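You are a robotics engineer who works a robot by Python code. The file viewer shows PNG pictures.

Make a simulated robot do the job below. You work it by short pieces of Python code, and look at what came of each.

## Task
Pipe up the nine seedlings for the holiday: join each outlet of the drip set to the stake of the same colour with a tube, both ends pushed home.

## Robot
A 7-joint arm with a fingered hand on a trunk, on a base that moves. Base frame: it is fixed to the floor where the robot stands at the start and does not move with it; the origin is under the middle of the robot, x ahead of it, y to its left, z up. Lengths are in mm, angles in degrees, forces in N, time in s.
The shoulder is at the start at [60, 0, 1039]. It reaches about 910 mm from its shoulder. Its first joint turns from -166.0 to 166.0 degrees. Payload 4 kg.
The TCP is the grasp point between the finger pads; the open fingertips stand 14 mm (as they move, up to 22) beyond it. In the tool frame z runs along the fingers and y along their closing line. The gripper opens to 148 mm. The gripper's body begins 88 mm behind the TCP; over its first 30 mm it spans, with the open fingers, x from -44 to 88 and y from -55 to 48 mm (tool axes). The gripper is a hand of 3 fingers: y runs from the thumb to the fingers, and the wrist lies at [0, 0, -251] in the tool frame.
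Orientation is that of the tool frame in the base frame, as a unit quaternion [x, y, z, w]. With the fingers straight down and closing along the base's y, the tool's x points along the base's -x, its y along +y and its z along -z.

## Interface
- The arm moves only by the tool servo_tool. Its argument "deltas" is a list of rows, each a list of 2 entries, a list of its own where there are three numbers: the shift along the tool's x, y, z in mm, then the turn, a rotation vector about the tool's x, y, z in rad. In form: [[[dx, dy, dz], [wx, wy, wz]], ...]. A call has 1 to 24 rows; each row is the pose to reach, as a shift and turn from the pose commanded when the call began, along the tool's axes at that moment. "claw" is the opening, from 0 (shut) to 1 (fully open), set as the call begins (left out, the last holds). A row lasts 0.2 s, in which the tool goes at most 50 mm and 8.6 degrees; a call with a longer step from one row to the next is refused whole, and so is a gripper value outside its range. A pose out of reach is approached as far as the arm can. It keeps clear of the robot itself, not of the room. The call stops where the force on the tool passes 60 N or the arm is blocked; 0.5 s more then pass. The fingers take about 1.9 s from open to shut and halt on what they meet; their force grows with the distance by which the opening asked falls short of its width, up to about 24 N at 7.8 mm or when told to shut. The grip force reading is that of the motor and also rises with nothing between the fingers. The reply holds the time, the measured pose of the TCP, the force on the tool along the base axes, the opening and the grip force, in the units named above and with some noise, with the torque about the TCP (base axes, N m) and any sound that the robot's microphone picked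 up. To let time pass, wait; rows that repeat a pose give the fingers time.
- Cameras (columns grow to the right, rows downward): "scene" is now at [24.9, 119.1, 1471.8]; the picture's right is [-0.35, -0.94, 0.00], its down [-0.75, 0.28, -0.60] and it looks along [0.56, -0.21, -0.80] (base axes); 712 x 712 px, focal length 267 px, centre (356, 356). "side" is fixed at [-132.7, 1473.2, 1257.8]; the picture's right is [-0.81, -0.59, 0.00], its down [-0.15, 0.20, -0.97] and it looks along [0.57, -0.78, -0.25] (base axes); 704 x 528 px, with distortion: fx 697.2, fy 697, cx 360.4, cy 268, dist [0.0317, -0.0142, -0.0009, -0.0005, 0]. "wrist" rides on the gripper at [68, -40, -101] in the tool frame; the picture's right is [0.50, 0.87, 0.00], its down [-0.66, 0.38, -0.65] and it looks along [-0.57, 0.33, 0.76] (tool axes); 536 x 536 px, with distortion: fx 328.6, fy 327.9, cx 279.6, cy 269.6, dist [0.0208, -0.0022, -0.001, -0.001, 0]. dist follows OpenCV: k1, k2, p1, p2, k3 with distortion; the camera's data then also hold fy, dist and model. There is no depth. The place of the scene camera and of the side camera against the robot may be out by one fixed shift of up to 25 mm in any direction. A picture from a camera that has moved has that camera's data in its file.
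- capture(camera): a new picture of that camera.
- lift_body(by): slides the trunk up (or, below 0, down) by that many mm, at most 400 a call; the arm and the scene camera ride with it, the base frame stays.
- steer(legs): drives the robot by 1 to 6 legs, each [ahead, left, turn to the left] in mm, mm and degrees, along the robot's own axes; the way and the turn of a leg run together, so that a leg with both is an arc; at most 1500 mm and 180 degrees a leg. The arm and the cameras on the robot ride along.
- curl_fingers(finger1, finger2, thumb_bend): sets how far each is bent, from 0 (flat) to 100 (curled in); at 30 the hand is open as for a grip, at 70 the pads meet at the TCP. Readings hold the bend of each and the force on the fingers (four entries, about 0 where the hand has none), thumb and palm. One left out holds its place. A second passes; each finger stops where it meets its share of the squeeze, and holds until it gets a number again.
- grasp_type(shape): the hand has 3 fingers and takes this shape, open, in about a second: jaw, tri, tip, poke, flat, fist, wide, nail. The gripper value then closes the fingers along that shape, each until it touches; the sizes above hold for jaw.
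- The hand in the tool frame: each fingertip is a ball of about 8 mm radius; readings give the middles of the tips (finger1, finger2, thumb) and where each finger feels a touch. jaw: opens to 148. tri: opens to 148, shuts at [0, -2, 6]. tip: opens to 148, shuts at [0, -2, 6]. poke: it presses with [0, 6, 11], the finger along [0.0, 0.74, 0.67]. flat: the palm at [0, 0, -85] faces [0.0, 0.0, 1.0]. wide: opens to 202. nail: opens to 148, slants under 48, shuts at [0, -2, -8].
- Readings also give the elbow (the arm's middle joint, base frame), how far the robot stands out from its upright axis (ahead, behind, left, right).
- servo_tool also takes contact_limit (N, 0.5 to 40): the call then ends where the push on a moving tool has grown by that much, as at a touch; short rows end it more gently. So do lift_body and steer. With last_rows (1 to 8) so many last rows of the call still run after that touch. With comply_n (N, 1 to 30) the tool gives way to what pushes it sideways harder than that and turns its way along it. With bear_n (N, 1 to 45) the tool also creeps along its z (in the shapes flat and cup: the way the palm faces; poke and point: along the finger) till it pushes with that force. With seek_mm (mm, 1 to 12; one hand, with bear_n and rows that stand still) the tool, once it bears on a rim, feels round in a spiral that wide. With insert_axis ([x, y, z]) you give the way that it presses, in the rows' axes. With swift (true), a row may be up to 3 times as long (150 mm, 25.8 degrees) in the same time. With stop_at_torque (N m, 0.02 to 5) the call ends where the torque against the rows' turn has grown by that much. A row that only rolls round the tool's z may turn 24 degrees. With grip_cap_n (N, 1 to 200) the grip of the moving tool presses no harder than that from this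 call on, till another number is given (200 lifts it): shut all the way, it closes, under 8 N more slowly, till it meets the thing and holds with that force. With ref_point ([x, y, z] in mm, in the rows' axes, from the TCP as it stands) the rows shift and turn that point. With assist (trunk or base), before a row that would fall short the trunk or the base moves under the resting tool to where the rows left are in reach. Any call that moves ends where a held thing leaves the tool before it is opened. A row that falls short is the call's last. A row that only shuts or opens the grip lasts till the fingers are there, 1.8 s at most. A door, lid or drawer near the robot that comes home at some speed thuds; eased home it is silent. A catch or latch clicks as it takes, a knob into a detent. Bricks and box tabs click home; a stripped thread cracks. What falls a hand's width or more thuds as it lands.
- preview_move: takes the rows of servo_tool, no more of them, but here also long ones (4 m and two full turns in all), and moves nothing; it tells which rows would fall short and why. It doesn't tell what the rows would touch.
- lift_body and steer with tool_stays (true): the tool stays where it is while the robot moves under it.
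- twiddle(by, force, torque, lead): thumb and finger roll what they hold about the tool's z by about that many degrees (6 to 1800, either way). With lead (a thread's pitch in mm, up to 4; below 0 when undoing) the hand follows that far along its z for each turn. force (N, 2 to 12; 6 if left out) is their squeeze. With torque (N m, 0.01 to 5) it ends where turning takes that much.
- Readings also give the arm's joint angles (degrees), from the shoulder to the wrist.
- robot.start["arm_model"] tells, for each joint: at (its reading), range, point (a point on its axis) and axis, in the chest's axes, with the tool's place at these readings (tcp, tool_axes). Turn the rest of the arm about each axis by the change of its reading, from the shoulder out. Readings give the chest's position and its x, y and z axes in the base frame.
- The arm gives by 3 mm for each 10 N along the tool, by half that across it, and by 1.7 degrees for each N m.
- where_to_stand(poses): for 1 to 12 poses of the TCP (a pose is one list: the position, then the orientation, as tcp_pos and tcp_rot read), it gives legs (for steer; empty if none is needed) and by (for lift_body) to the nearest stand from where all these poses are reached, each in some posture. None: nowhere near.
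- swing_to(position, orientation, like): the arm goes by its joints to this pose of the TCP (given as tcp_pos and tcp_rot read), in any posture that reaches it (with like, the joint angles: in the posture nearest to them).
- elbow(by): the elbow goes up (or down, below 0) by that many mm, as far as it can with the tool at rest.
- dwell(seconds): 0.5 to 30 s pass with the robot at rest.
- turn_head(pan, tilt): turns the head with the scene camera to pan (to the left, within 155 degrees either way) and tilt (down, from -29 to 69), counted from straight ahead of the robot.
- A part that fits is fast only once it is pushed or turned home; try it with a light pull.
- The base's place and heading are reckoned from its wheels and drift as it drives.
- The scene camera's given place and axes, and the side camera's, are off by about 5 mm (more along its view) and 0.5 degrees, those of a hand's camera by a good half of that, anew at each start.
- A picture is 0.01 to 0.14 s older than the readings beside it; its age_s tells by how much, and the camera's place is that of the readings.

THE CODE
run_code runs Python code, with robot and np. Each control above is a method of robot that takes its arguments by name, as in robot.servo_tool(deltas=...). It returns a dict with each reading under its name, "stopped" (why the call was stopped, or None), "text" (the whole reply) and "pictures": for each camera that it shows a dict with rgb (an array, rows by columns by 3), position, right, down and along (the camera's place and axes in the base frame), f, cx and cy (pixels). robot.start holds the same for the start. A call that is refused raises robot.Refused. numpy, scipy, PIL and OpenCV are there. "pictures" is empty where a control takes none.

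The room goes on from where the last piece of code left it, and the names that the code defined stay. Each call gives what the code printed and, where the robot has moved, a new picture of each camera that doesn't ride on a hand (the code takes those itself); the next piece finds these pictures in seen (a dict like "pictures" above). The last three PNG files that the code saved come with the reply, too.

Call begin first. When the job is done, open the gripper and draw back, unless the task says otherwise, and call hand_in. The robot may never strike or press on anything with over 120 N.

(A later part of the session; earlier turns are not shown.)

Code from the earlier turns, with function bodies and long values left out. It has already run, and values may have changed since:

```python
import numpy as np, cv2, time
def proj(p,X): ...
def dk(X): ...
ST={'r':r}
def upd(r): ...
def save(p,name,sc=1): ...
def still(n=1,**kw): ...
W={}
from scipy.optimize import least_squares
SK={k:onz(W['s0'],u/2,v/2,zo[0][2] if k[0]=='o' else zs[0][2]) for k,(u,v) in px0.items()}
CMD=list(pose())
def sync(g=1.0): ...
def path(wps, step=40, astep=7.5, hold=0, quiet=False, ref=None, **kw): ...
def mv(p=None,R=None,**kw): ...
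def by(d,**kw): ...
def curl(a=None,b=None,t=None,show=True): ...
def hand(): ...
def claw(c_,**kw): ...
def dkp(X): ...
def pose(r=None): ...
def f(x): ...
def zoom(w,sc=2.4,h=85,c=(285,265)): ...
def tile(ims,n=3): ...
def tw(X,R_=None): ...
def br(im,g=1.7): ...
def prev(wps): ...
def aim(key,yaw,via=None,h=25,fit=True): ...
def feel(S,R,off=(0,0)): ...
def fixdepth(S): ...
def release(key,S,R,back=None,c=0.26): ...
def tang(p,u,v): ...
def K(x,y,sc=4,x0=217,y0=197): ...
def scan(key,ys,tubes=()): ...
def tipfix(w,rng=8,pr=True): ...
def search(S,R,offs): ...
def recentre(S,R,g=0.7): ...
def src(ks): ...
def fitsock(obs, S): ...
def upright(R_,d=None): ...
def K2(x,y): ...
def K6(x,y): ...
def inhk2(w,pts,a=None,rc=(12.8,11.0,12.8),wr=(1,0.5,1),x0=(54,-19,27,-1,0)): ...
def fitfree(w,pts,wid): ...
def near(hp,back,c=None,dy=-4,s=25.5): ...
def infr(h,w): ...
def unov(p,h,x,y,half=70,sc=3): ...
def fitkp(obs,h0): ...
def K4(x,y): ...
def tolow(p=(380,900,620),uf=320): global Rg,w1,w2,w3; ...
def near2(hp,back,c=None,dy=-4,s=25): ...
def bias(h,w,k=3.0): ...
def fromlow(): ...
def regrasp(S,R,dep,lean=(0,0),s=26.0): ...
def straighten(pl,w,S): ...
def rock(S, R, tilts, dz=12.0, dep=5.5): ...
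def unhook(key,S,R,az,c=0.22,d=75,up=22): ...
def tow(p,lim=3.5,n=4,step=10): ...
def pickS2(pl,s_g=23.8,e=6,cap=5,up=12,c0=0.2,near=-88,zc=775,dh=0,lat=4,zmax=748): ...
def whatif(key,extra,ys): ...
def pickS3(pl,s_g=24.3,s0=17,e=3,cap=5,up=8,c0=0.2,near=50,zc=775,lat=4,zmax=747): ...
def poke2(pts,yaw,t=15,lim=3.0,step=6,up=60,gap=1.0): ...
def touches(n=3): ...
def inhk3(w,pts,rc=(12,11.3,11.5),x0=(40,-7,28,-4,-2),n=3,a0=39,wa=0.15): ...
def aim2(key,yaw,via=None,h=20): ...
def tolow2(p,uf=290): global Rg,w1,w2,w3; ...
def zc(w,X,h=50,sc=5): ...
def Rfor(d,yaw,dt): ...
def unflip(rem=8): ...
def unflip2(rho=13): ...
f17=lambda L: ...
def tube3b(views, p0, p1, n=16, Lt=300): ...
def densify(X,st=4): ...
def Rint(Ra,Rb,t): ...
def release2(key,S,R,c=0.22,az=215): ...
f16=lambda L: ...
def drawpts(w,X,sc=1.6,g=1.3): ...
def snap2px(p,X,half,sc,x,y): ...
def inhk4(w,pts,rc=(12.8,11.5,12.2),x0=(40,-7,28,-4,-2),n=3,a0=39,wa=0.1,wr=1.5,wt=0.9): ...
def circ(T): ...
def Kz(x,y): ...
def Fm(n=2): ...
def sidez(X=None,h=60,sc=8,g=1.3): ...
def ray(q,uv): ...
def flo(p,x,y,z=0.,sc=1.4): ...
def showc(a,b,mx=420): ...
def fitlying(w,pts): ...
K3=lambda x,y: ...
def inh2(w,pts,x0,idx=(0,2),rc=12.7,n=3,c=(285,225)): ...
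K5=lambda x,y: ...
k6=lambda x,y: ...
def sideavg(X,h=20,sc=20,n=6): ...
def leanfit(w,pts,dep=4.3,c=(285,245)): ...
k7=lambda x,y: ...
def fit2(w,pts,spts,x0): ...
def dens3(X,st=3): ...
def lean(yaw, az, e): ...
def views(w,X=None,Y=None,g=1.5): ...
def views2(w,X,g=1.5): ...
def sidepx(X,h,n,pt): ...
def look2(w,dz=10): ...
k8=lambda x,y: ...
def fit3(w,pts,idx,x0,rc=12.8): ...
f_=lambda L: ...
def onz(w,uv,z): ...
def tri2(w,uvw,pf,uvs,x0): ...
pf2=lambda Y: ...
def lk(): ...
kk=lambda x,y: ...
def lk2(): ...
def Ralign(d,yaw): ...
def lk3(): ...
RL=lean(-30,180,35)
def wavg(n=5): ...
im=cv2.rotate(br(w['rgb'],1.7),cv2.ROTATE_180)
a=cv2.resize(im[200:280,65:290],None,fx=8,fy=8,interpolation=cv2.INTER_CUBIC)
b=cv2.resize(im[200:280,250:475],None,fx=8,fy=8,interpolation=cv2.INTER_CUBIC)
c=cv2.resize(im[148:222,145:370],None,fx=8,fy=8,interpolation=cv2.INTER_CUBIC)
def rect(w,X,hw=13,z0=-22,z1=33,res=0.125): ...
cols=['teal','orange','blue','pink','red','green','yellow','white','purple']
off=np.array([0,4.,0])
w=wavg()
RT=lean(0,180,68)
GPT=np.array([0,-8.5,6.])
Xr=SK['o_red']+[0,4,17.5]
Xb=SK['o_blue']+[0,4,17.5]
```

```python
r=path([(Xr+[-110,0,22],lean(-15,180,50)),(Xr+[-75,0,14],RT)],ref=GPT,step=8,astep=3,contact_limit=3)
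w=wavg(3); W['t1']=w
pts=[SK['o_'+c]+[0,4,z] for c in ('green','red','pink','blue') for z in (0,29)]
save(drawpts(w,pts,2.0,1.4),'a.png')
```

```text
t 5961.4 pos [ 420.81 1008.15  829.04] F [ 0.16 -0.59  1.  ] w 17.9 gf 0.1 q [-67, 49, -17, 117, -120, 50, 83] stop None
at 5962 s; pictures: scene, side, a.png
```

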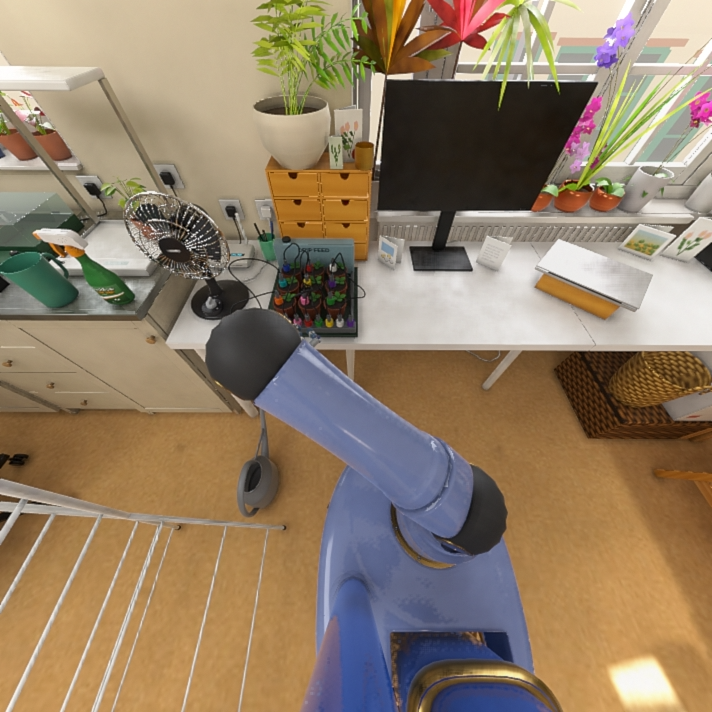

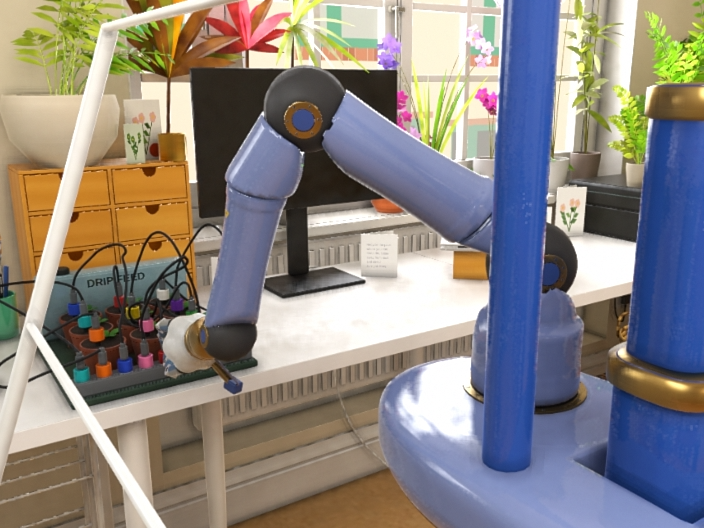

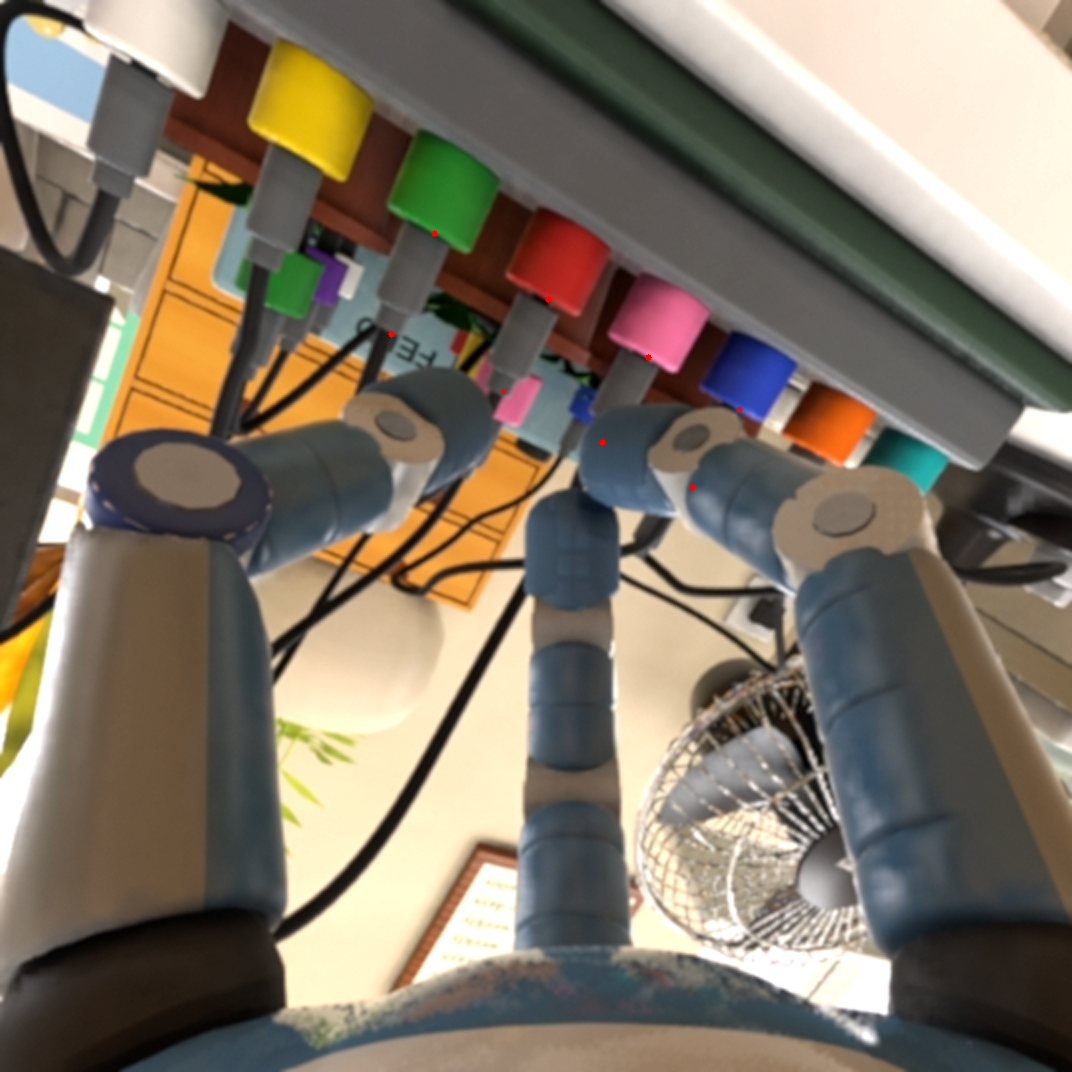

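```python
def cylmask(w,X,r=11.8,h=16.2,ss=4):
    a=np.linspace(0,2*np.pi,48,endpoint=False); P=np.r_[X+np.c_[r*np.cos(a),r*np.sin(a),0*a],X+np.c_[r*np.cos(a),r*np.sin(a),0*a-h]]
    hull=cv2.convexHull(proj(w,P).astype(np.float32)); M=cv2.moments(hull); return np.array([M['m10']/M['m00'],M['m01']/M['m00']]),M['m00']
def capblob(w,c,X):
    hsv=cv2.cvtColor(w['rgb'],cv2.COLOR_RGB2HSV).astype(float); c0,A=cylmask(w,X); x,y=np.round(c0).astype(int)
    h0=np.median(hsv[y-3:y+4,x-3:x+4,0]); s0=np.median(hsv[y-3:y+4,x-3:x+4,1])
    dh=np.abs((hsv[...,0]-h0+90)%180-90); m=((dh<(3 if c=='red' else 9))&(hsv[...,1]>0.6*s0)).astype(np.uint8)
    n,lab,st,cen=cv2.connectedComponentsWithStats(m); k=lab[y,x]
    return cen[k],st[k,4],A
def fitrow(ws,cs=('yellow','green','pink','blue'),o0=(0,2,0)):
    ob=[]
    for w in ws:
        for c in cs:
            ce,a,A=capblob(w,c,SK['o_'+c]+np.array(o0))
            if 0.8<a/A<1.2: ob.append((w,c,ce))
    so=least_squares(lambda x:np.concatenate([cylmask(w,SK['o_'+c]+x)[0]-ce for w,c,ce in ob]),np.array(o0,float),diff_step=None,x_scale=1,method='lm') if False else least_squares(lambda x:np.concatenate([proj(w,SK['o_'+c]+x-[0,0,8.1])-ce for w,c,ce in ob]),np.array(o0,float))
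    print(len(ob),'offset',so.x,'res',so.fun.round(1)); return so.x
o1=fitrow([W['t1']]); o2=fitrow([W['v2'],W['v3']]); print('elbow',dkp(ST['r']['elbow']))
```

```text
2 offset [ 3.08  2.48 -2.62] res [-0.   0.1  0.1 -0.1]
7 offset [ 2.07  1.75 -3.78] res [ 0.3  0.4 -0.3  1.1 -0.1  0.5  0.5 -0.3 -0.1  0.5 -0.5 -1.1  0.1 -0.7]
elbow [  65.47  953.6  1217.94]
at 5962 s; pictures: none, as the robot has not moved
```

```python
OFFR=np.array([2.5,2.2,-0.5])
curl(None,None,60.8,show=False)
GA=np.array([0,-10,6.])
Xr=SK['o_red']+OFFR+[0,0,17.8]
r=path([(Xr+[-30,0,4],RT)],ref=GA,step=6,contact_limit=2.5,quiet=True)
w=wavg(3); W['t2']=w; o=fitrow([w],cs=('yellow','green','red'))
ims=[drawpts(w,[SK['o_'+c]+OFFR+[0,0,z] for c in ('green','red','pink') for z in (0,29)],1.6,1.5)[100:600,150:750]]
r=path([(Xr,RT)],ref=GA,step=2.5,contact_limit=2.0); hand(); print(tw(GA)-Xr)
w=wavg(3); W['t3']=w
ims.append(drawpts(w,[SK['o_'+c]+OFFR+[0,0,z] for c in ('green','red','pink') for z in (0,29)],1.6,1.5)[100:600,150:750])
save(tile(ims,2),'a.png',1.4)
```

```text
2 offset [-6.86  2.37 -1.85] res [-0.1  0.2  0.1 -0.2]
t 5968.7 pos [ 495.79 1004.57  814.94] F [-1.23  0.97  0.1 ] w 17.8 gf 0.3 q [-59, 55, -18, 105, -124, 44, 82] stop None 
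  tips [[8.4, 5.2, 6.3], [-9.7, 4.5, 5.2], [-0.7, -26.8, 6.0]] ff [0.3, 0.0, 0.0, 0.0, 0.4, 0.0] gf 0.3 touch [None, None, [0.3, -38.5, -0.7]] F [-1.23  0.97  0.1 ]
[-0.32 -1.08  1.19]
at 5969 s; pictures: scene, side, a.png
```

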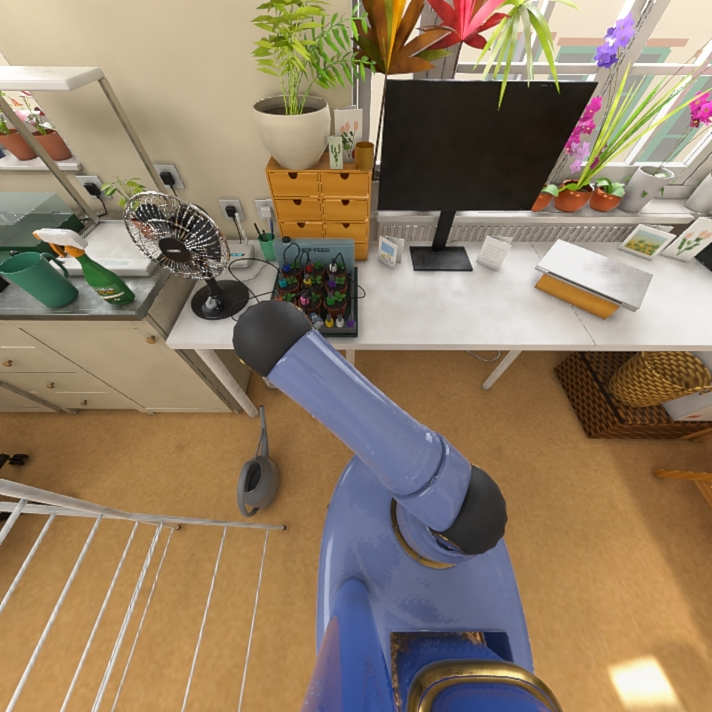

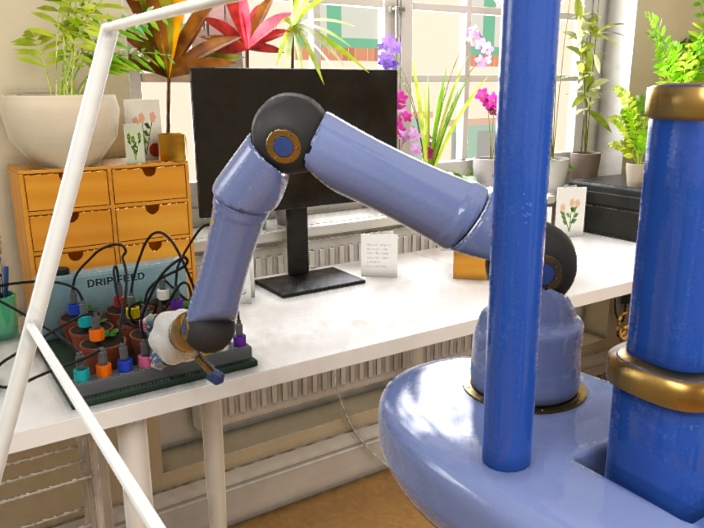

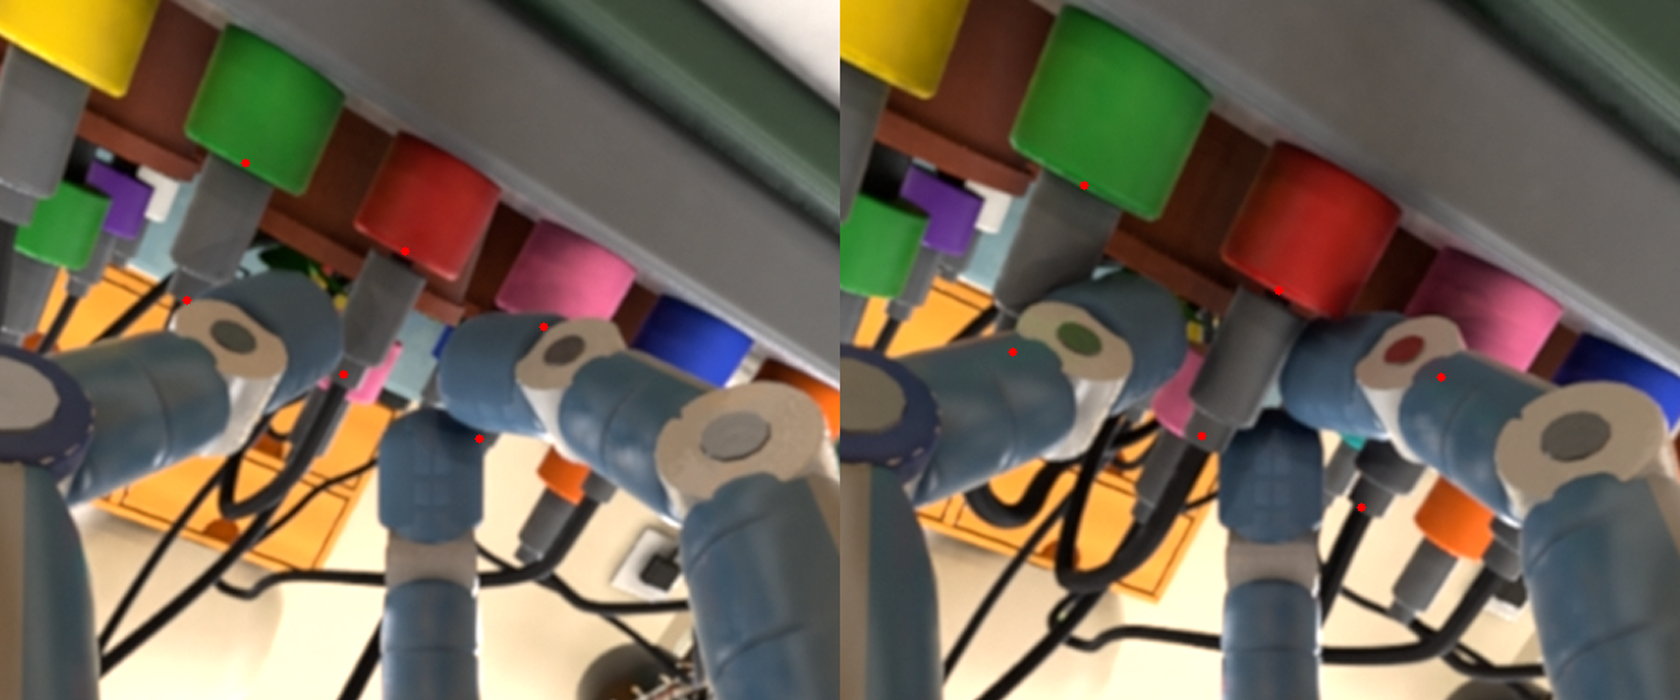

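```python
sync(0.5)
by([-2,0,-0.5],step=1,quiet=True)
still(1,grip_cap_n=12)
for t_ in (62.5,64,65.5,67):
    curl(None,None,t_)
    if ST['r']['finger forces'][4]>7: break
print(Fm(2)); w=wavg(3); W['t4']=w
save(br(zoom(w,6,75,(270,215)),1.7),'a.png')
```

```text
tips [[8.4, 5.2, 6.3], [-9.7, 4.5, 5.2], [0.3, -22.7, 5.6]] ff [0.0, 0.0, 0.1, 0.0, 0.2, 0.0] gf 0.1 touch None F [-0.18  0.14 -0.3 ]
  tips [[7.9, 4.1, 5.6], [-8.4, 3.9, 6.0], [-0.3, -20.8, 6.3]] ff [0.9, 2.2, 0.0, 0.0, 2.6, 0.0] gf 3.0 touch [[6.9, -3.4, 8.1], [-5.0, -2.1, 6.9], [-0.7, -16.3, 6.1]] F [-0.53  0.19  0.8 ]
  tips [[6.9, 3.9, 6.5], [-8.4, 3.9, 6.0], [-0.6, -20.0, 7.1]] ff [1.5, 1.9, 0.0, 0.0, 3.2, 0.1] gf 3.6 touch [[7.4, -2.7, 8.2], [-6.4, -2.1, 6.8], [0.1, -14.0, 6.6]] F [-0.94 -0.11  0.5 ]
  tips [[8.2, 6.4, 8.0], [-9.0, 7.0, 6.9], [-0.1, -15.7, 8.5]] ff [2.8, 4.9, 0.1, 0.0, 10.2, 0.0] gf 9.0 touch [[7.5, 0.1, 8.6], [-5.5, 2.2, 7.4], [0.4, -10.8, 7.8]] F [-1.56 -3.05  1.5 ]
[-0.38 -2.5   1.25]
at 5977 s; pictures: scene, side, a.png
```

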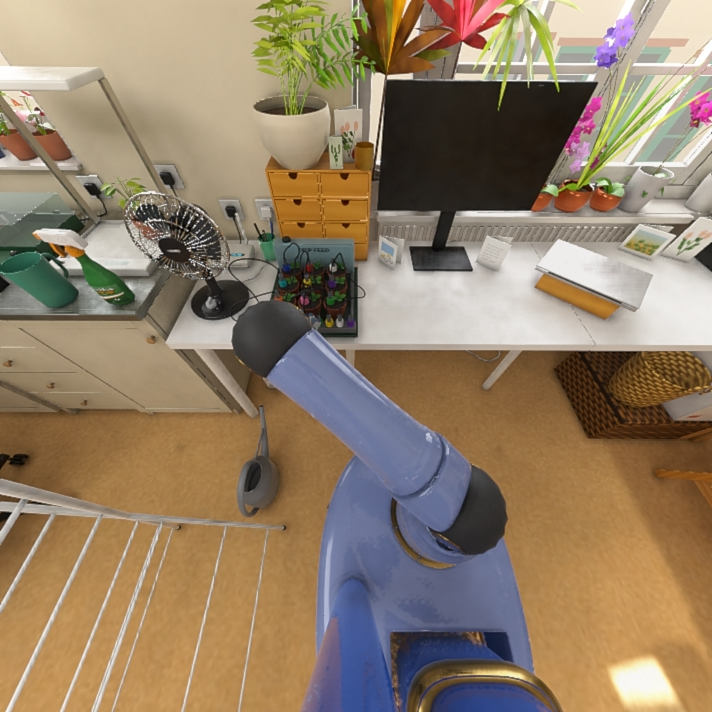

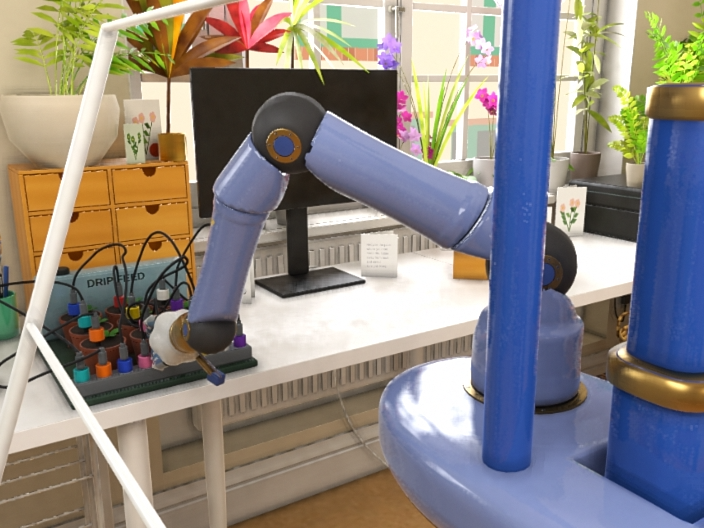

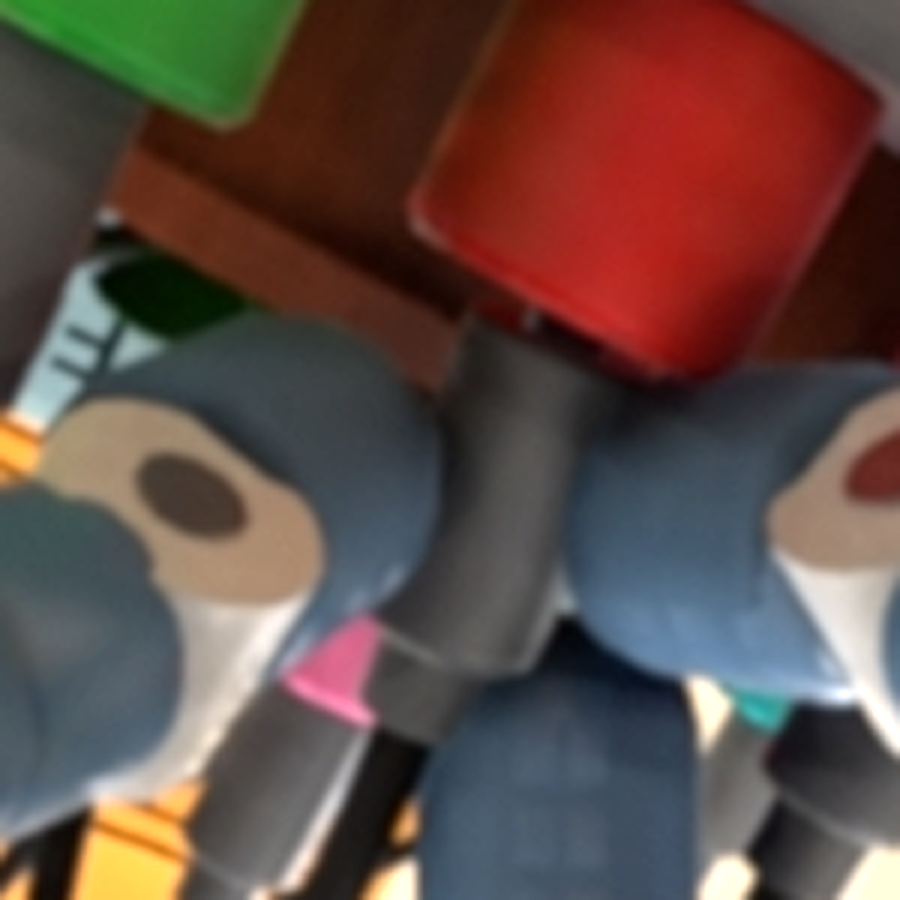

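```python
def zero_side(n=3):
    for i in range(n):
        F=Fm(2)
        if np.hypot(F[0],F[1])<1.0: break
        by([0.25*F[0],0.3*F[1],0],step=1,quiet=True)
    print('F',F)
def pushdown(Fmax=14,n=12,st=1.2):
    P0=CMD[0].copy(); z0=pose()[0][2]; log=[]
    for i in range(1,n+1):
        r=mv(P0-[0,0,st*i],None,step=st,hold=1,quiet=True); F=dk(r['contact_force']); log.append((round(st*i,1),round(pose()[0][2]-z0,1),F.round(1).tolist()))
        if F[2]>Fmax or r['stopped'] or np.hypot(F[0],F[1])>7: break
    print(log); hand(); return P0
def gapim(w,X): 
    q=dict(w); return rect(q,X,hw=16,z0=-8,z1=32,res=0.08)
zero_side(); still(1,grip_cap_n=18); curl(70.5,70.5,68.5); zero_side()
XR=SK['o_red']+OFFR
w=wavg(3); ims=[gapim(w,XR)]
P0=pushdown(); w=wavg(3); ims.append(gapim(w,XR)); save(tile(ims,2),'a.png',1.5)
```

```text
F [0.95 1.27 2.3 ]
  tips [[8.0, 4.0, 6.3], [-9.9, 3.9, 6.5], [0.0, -18.5, 8.7]] ff [7.9, 7.3, 0.0, 0.0, 16.0, 0.0] gf 15.7 touch [[7.8, -1.5, 7.8], [-6.8, 0.4, 8.4], [0.3, -13.3, 9.8]] F [-1.29 -1.49  3.7 ]
F [-1.72 -0.09  0.95]
[(1.2, -0.2, [0.3, -2.2, 3.5]), (2.4, 0.9, [-0.3, -1.6, 5.1]), (3.6, 0.6, [0.1, -1.3, 7.9]), (4.8, -0.2, [-1.0, -1.1, 8.8]), (6.0, -0.7, [-1.3, -3.8, 9.8]), (7.2, -2.5, [-0.9, -3.6, 11.6]), (8.4, -2.1, [-1.4, -4.1, 12.8]), (9.6, -4.0, [-2.2, -2.0, 14.1])]
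  tips [[5.7, 4.3, 5.4], [-11.9, 2.5, 6.3], [0.1, -18.7, 7.2]] ff [5.3, 6.3, 0.1, 0.0, 10.2, 0.0] gf 10.7 touch [[8.0, 0.1, 9.0], [-9.3, -1.1, 7.1], [0.2, -13.7, 8.4]] F [-2.25 -2.04 14.1 ]
at 5993 s; pictures: scene, side, a.png
```

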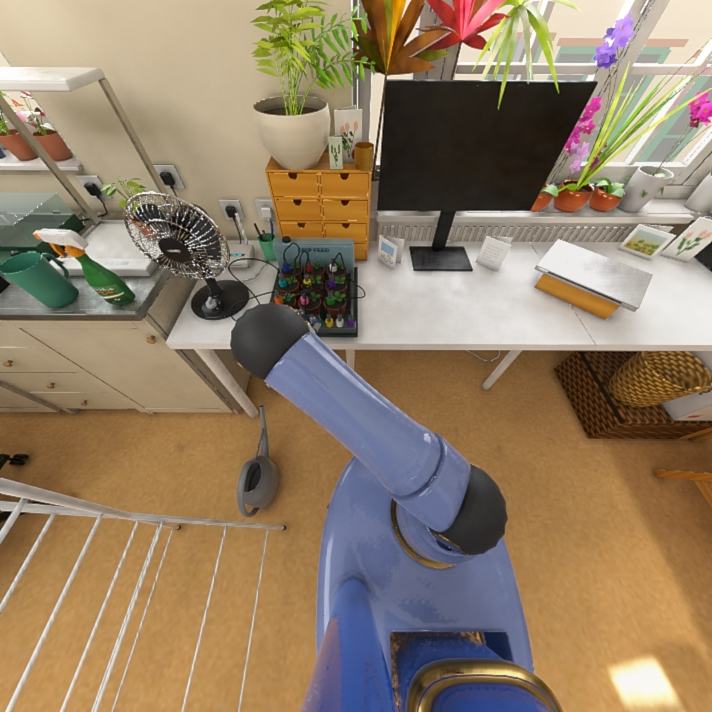

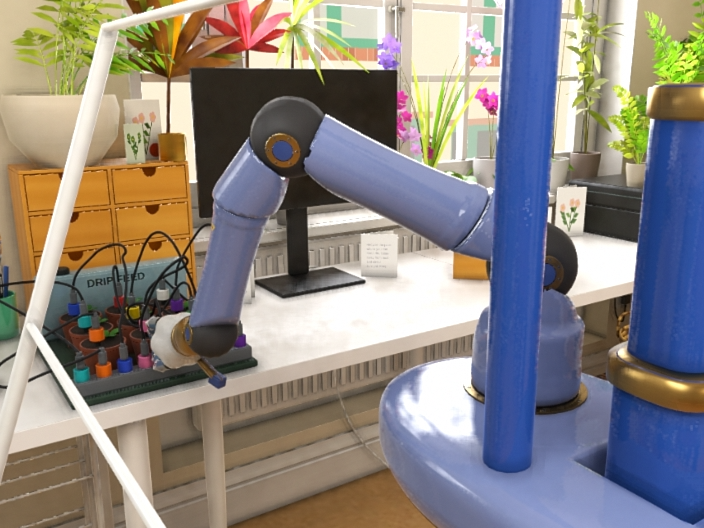

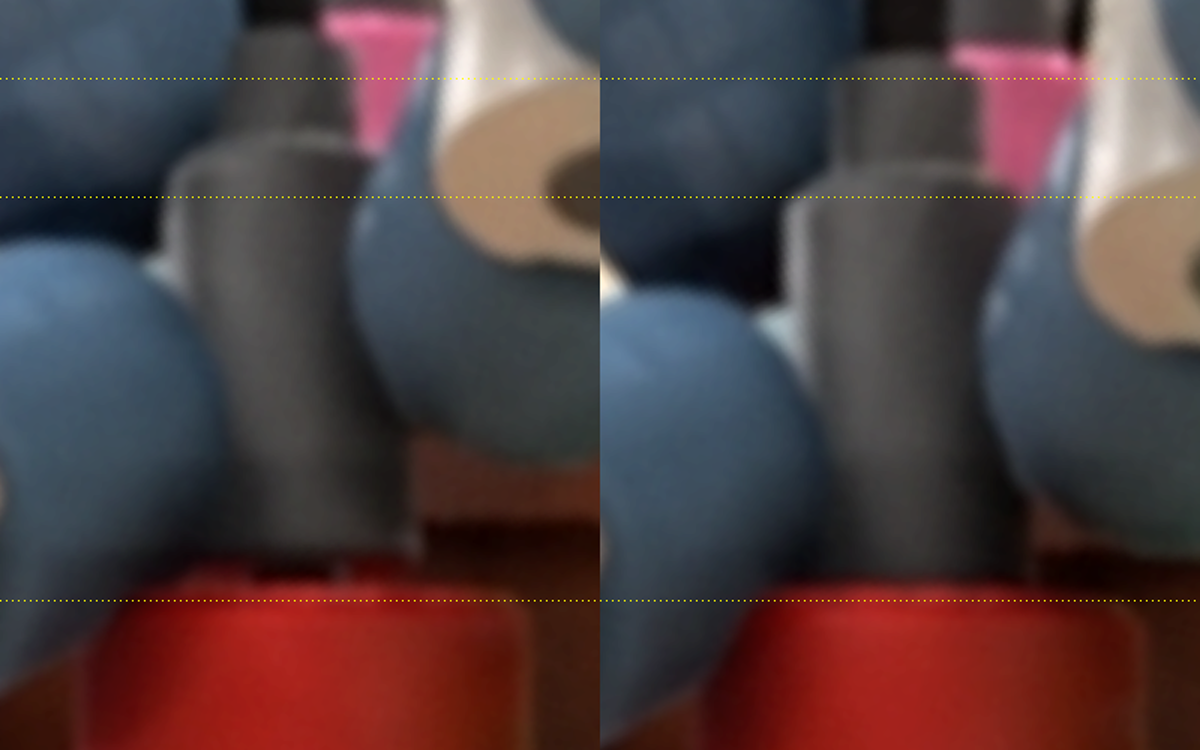

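```python
def easeoff(Fmin=3.0,n=12,st=1.2):
    log=[]
    for i in range(n):
        r=by([0,0,st],step=st,hold=1,quiet=True); F=dk(r['contact_force']); log.append(round(float(F[2]),1))
        if F[2]<Fmin: break
    print(log)
easeoff(5.0); w=wavg(3); ims=[gapim(w,XR)]
curl(69.5,69.5,62.5); print(Fm(1)); w=wavg(3); ims.append(gapim(w,XR)); sync(); print(tw(GA)-Xr)
upd(robot.dwell(seconds=3)); w=wavg(3); ims.append(gapim(w,XR))
save(tile(ims,3),'a.png',1.4)
```

```text
[13.0, 9.9, 6.5, 4.2]
  tips [[6.1, 4.0, 6.1], [-8.8, 5.1, 5.8], [0.3, -25.9, 7.6]] ff [3.8, 0.1, 0.0, 0.1, 0.0, 0.0] gf 2.2 touch [[8.6, 1.9, 11.2], None, None] F [-0.48  3.86  1.9 ]
[-0.01  1.43  1.9 ]
[-4.32 -0.29 -4.33]
at 6002 s; pictures: scene, side, a.png
```

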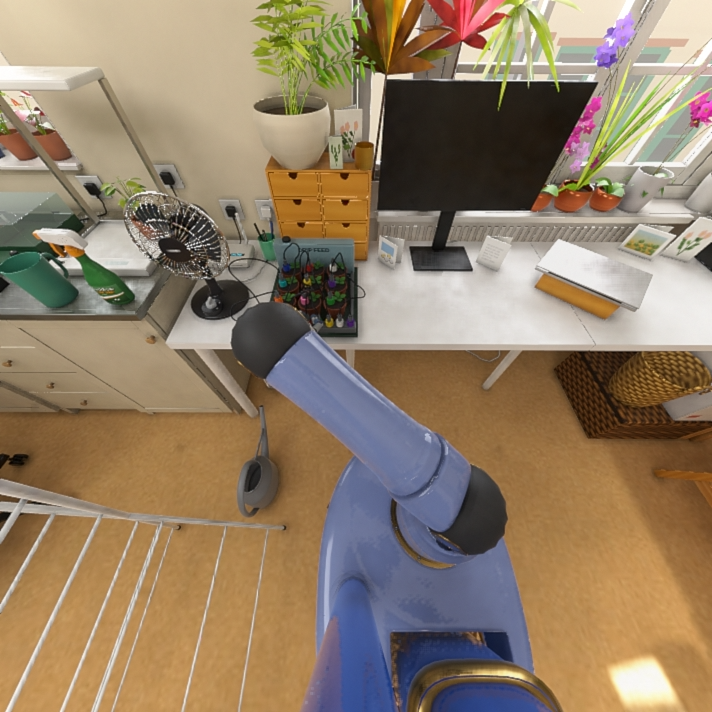

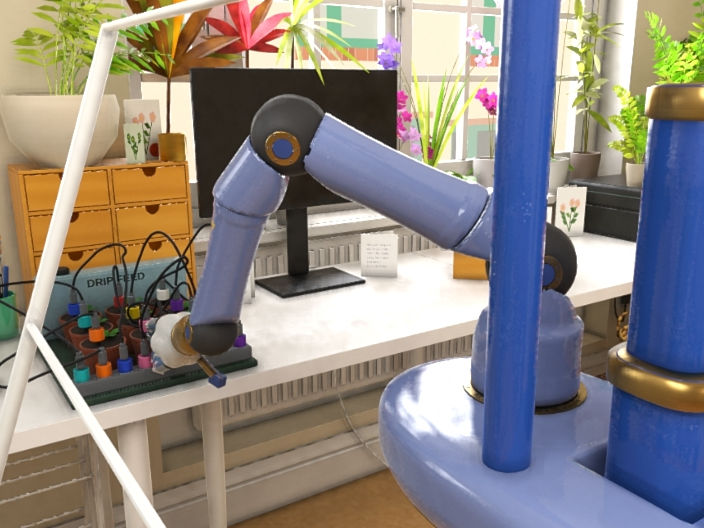

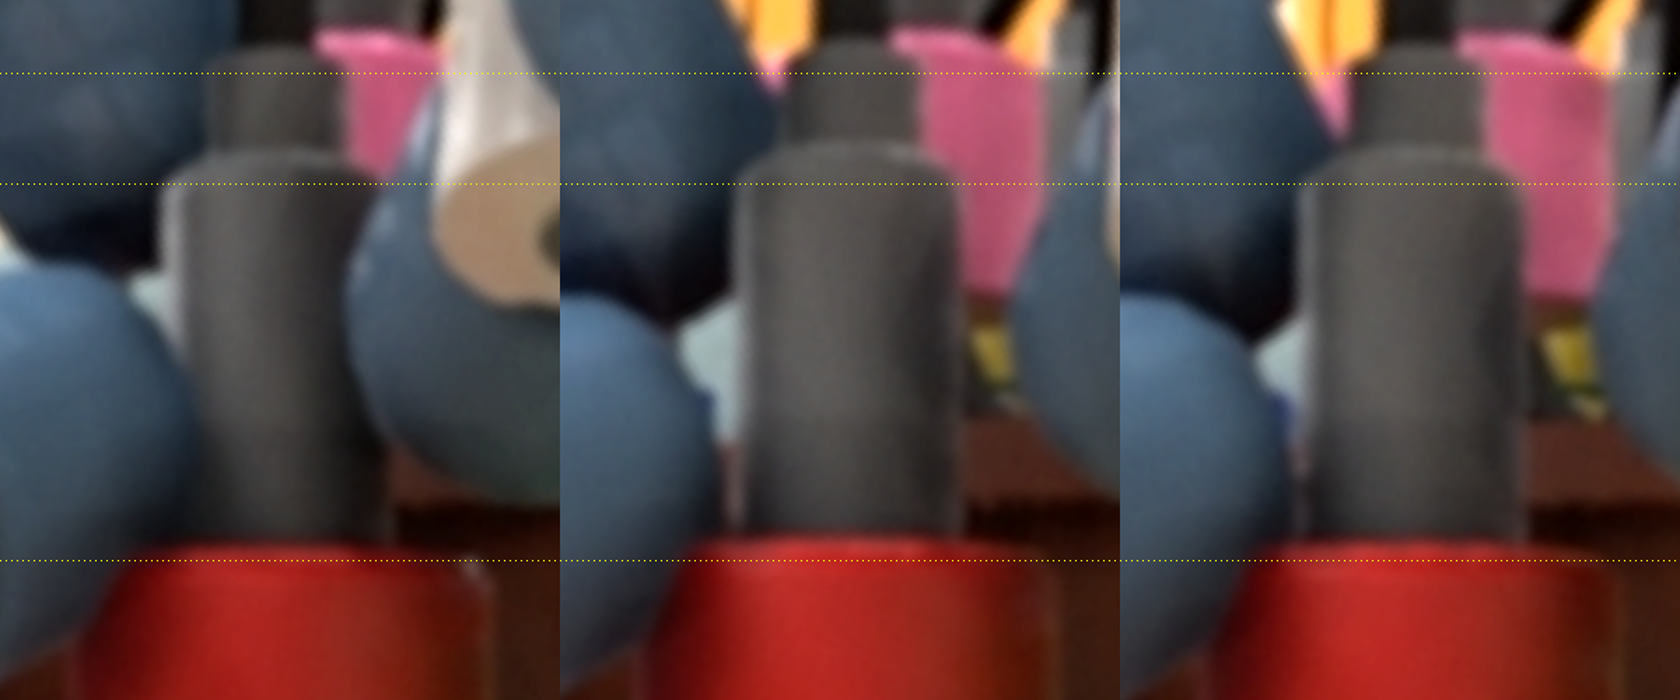

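```python
r=by([0,1,4],step=1.5,quiet=True); curl(None,None,61.5)
r=by([-32,0,4],step=4,contact_limit=2.5)
GA=np.array([0,-9.5,6.]); OFFR=np.array([0.5,2.2,-0.5])
Xb=SK['o_blue']+OFFR+[0,0,19.0]
r=path([(Xb+[-40,0,3],RT)],ref=GA,step=6,contact_limit=2.5); print('elbow',dkp(ST['r']['elbow']))
w=wavg(3); W['t5']=w
save(drawpts(w,[SK['o_'+c]+OFFR+[0,0,z] for c in ('red','pink','blue','orange') for z in (0,29)],2,1.5),'a.png')
save(tile([rect(w,SK['o_'+c]+OFFR,hw=16,z0=-8,z1=32,res=0.1) for c in ('blue','pink','red')],3),'b.png',1.5)
```

```text
tips [[9.0, 4.6, 5.9], [-9.0, 5.5, 6.0], [0.0, -24.5, 5.3]] ff [0.0, 0.0, 0.0, 0.0, 0.0, 0.0] gf 0.0 touch None F [0.27 0.13 0.3 ]
t 6006.0 pos [ 461.3  1004.9   818.04] F [0.27 0.13 0.4 ] w 16.4 gf 0.1 q [-62, 53, -17, 111, -124, 47, 84] stop None 
t 6009.2 pos [ 455.42 1074.13  816.34] F [-0.32 -0.26 -0.6 ] w 16.4 gf 0.0 q [-66, 56, -16, 99, -109, 45, 70] stop None 
elbow [  77.64  965.58 1179.64]
at 6010 s; pictures: scene, side, a.png, b.png
```

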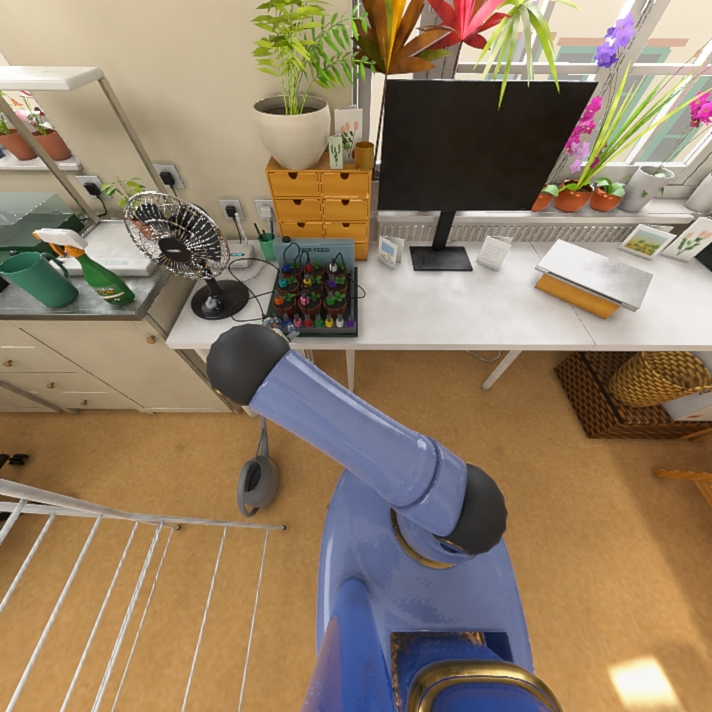

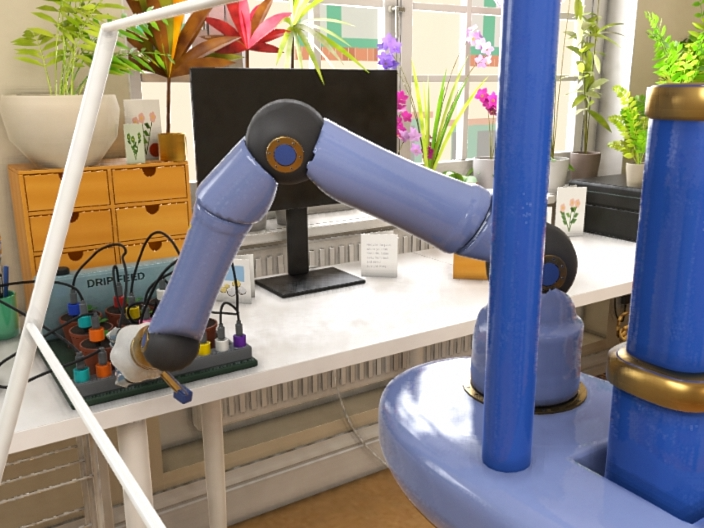

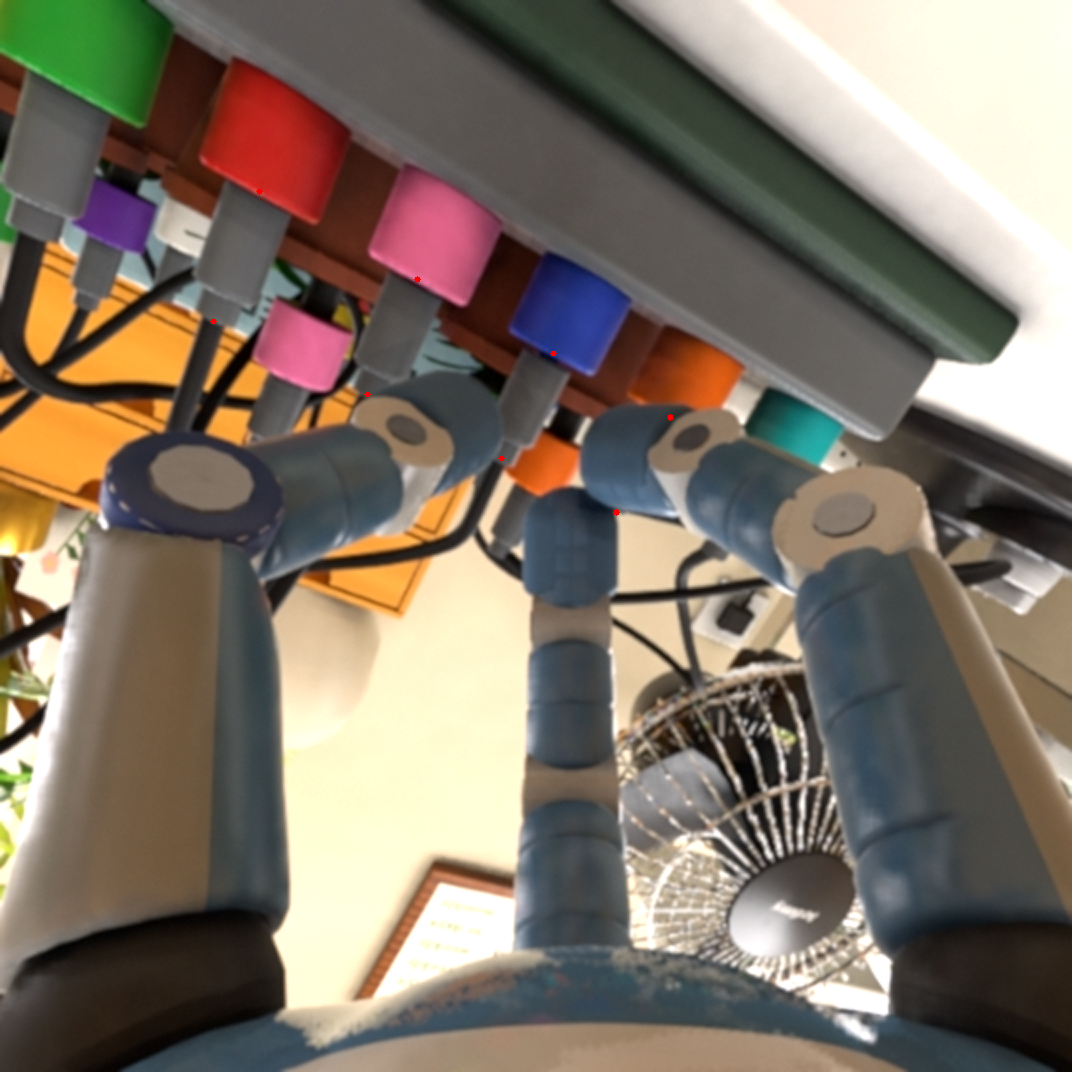

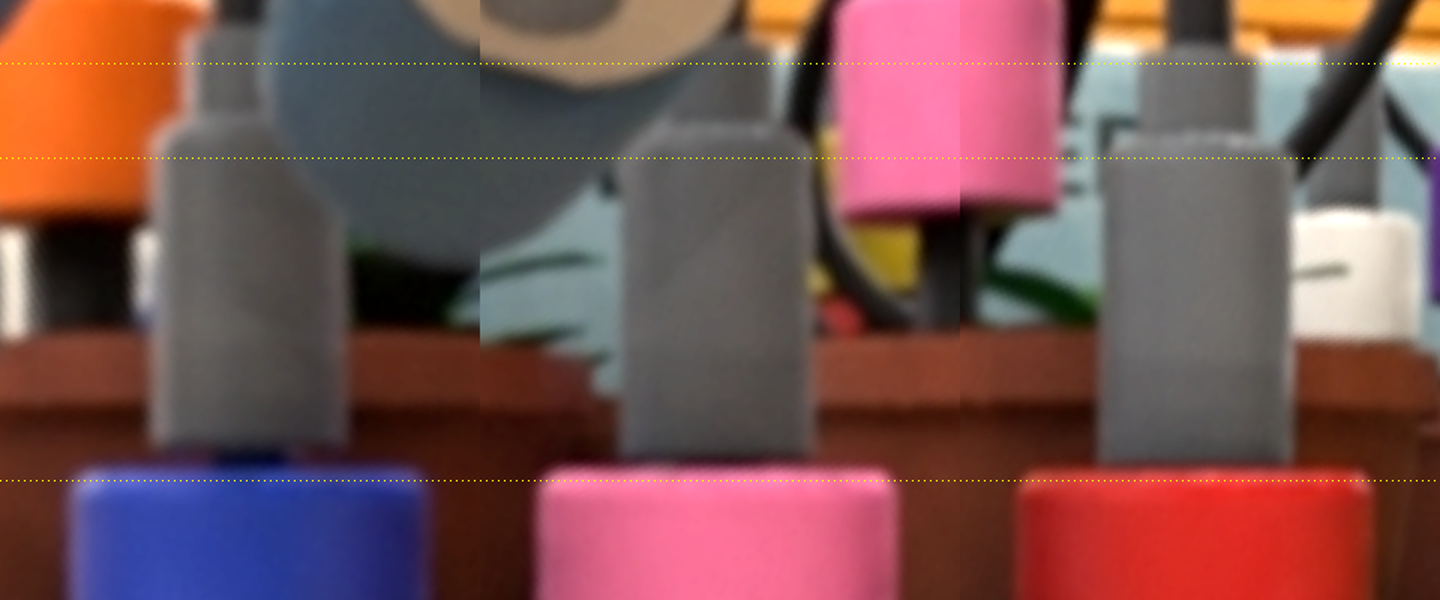

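```python
def sidegrip(X,R,app=np.array([-1.,0,0]),zg=19.0):
    Xg=X+[0,0,zg]
    r=path([(Xg+25*app+[0,0,2],R)],ref=GA,step=6,contact_limit=2.5,quiet=True)
    if r['stopped']: return False
    r=path([(Xg,R)],ref=GA,step=2.5,contact_limit=2.0,quiet=True); hand(); print('at',(tw(GA)-Xg).round(1))
    if r['stopped']: return False
    still(1,grip_cap_n=18)
    for t_ in (63.5,65,66.5):
        curl(None,None,t_,show=False)
        if ST['r']['finger forces'][4]>6: break
    hand(); zero_side(2); curl(70.5,70.5,68.3); zero_side(2)
    return ST['r']['finger forces'][4]>6
def siderel(app=np.array([-1.,0,0]),back=38):
    easeoff(4.5); curl(69.5,69.5,62.3,show=False); sync()
    by(CMD[1]@np.array([0,1.5,0])+[0,0,3.5],step=1.5,quiet=True); curl(None,None,61.5)
    return by(back*app+[0,0,3],step=4,contact_limit=2.5)
XB=SK['o_blue']+OFFR
if sidegrip(XB,RT):
    w=wavg(2); ims=[gapim(w,XB)]
    pushdown(13); w=wavg(2); ims.append(gapim(w,XB))
    siderel(); w=wavg(3); ims.append(gapim(w,XB)); save(tile(ims,3),'a.png',1.3)
```

```text
tips [[9.0, 4.6, 5.9], [-9.0, 5.5, 6.0], [0.0, -24.5, 5.3]] ff [0.1, 0.1, 0.0, 0.1, 0.0, 0.0] gf 0.1 touch None F [ 0.18  0.08 -0.6 ]
at [-1.2  1.1 -1. ]
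  tips [[9.0, 4.6, 5.9], [-9.3, 6.5, 7.4], [0.9, -17.4, 9.0]] ff [0.2, 2.3, 0.0, 0.0, 7.4, 0.1] gf 5.7 touch [None, [-9.5, 0.0, 8.4], [0.2, -12.5, 10.0]] F [-3.   -5.16  2.9 ]
F [-2.23 -3.03  0.75]
  tips [[7.9, 5.1, 6.1], [-8.2, 6.2, 7.2], [-0.5, -16.2, 8.2]] ff [2.3, 2.8, 0.0, 0.1, 7.4, 0.0] gf 6.0 touch [[7.3, -0.6, 12.4], [-7.1, 1.6, 8.8], [-1.0, -10.4, 9.2]] F [-1.22 -2.34  0.6 ]
F [-2.6  -1.77  1.  ]
[(1.2, 0.0, [-2.3, -1.1, 4.4]), (2.4, -1.6, [-2.2, 0.5, 4.3]), (3.6, -3.6, [-5.8, -1.8, 4.2]), (4.8, -3.7, [-3.7, -2.5, 3.5]), (6.0, -4.0, [-5.8, -4.1, 5.4])]
  tips [[6.9, 4.9, 4.8], [-8.4, 7.2, 6.8], [-0.2, -13.2, 8.1]] ff [1.6, 0.6, 0.1, 0.0, 8.2, 0.1] gf 5.3 touch [[8.1, -0.6, 14.1], [-9.4, 0.7, 7.7], [-0.7, -8.5, 10.7]] F [-5.83 -4.05  5.4 ]
[5.2, 2.3]
  tips [[7.6, 4.4, 7.0], [-7.5, 4.8, 6.2], [0.7, -24.6, 5.8]] ff [0.0, 0.1, 0.0, 0.0, 0.0, 0.0] gf 0.1 touch None F [-0.17  0.36  0.5 ]
t 6035.5 pos [ 452.86 1073.48  817.94] F [ 1.04  0.38 -0.1 ] w 16.0 gf 0.0 q [-66, 56, -15, 100, -109, 46, 70] stop None
at 6036 s; pictures: scene, side, a.png
```

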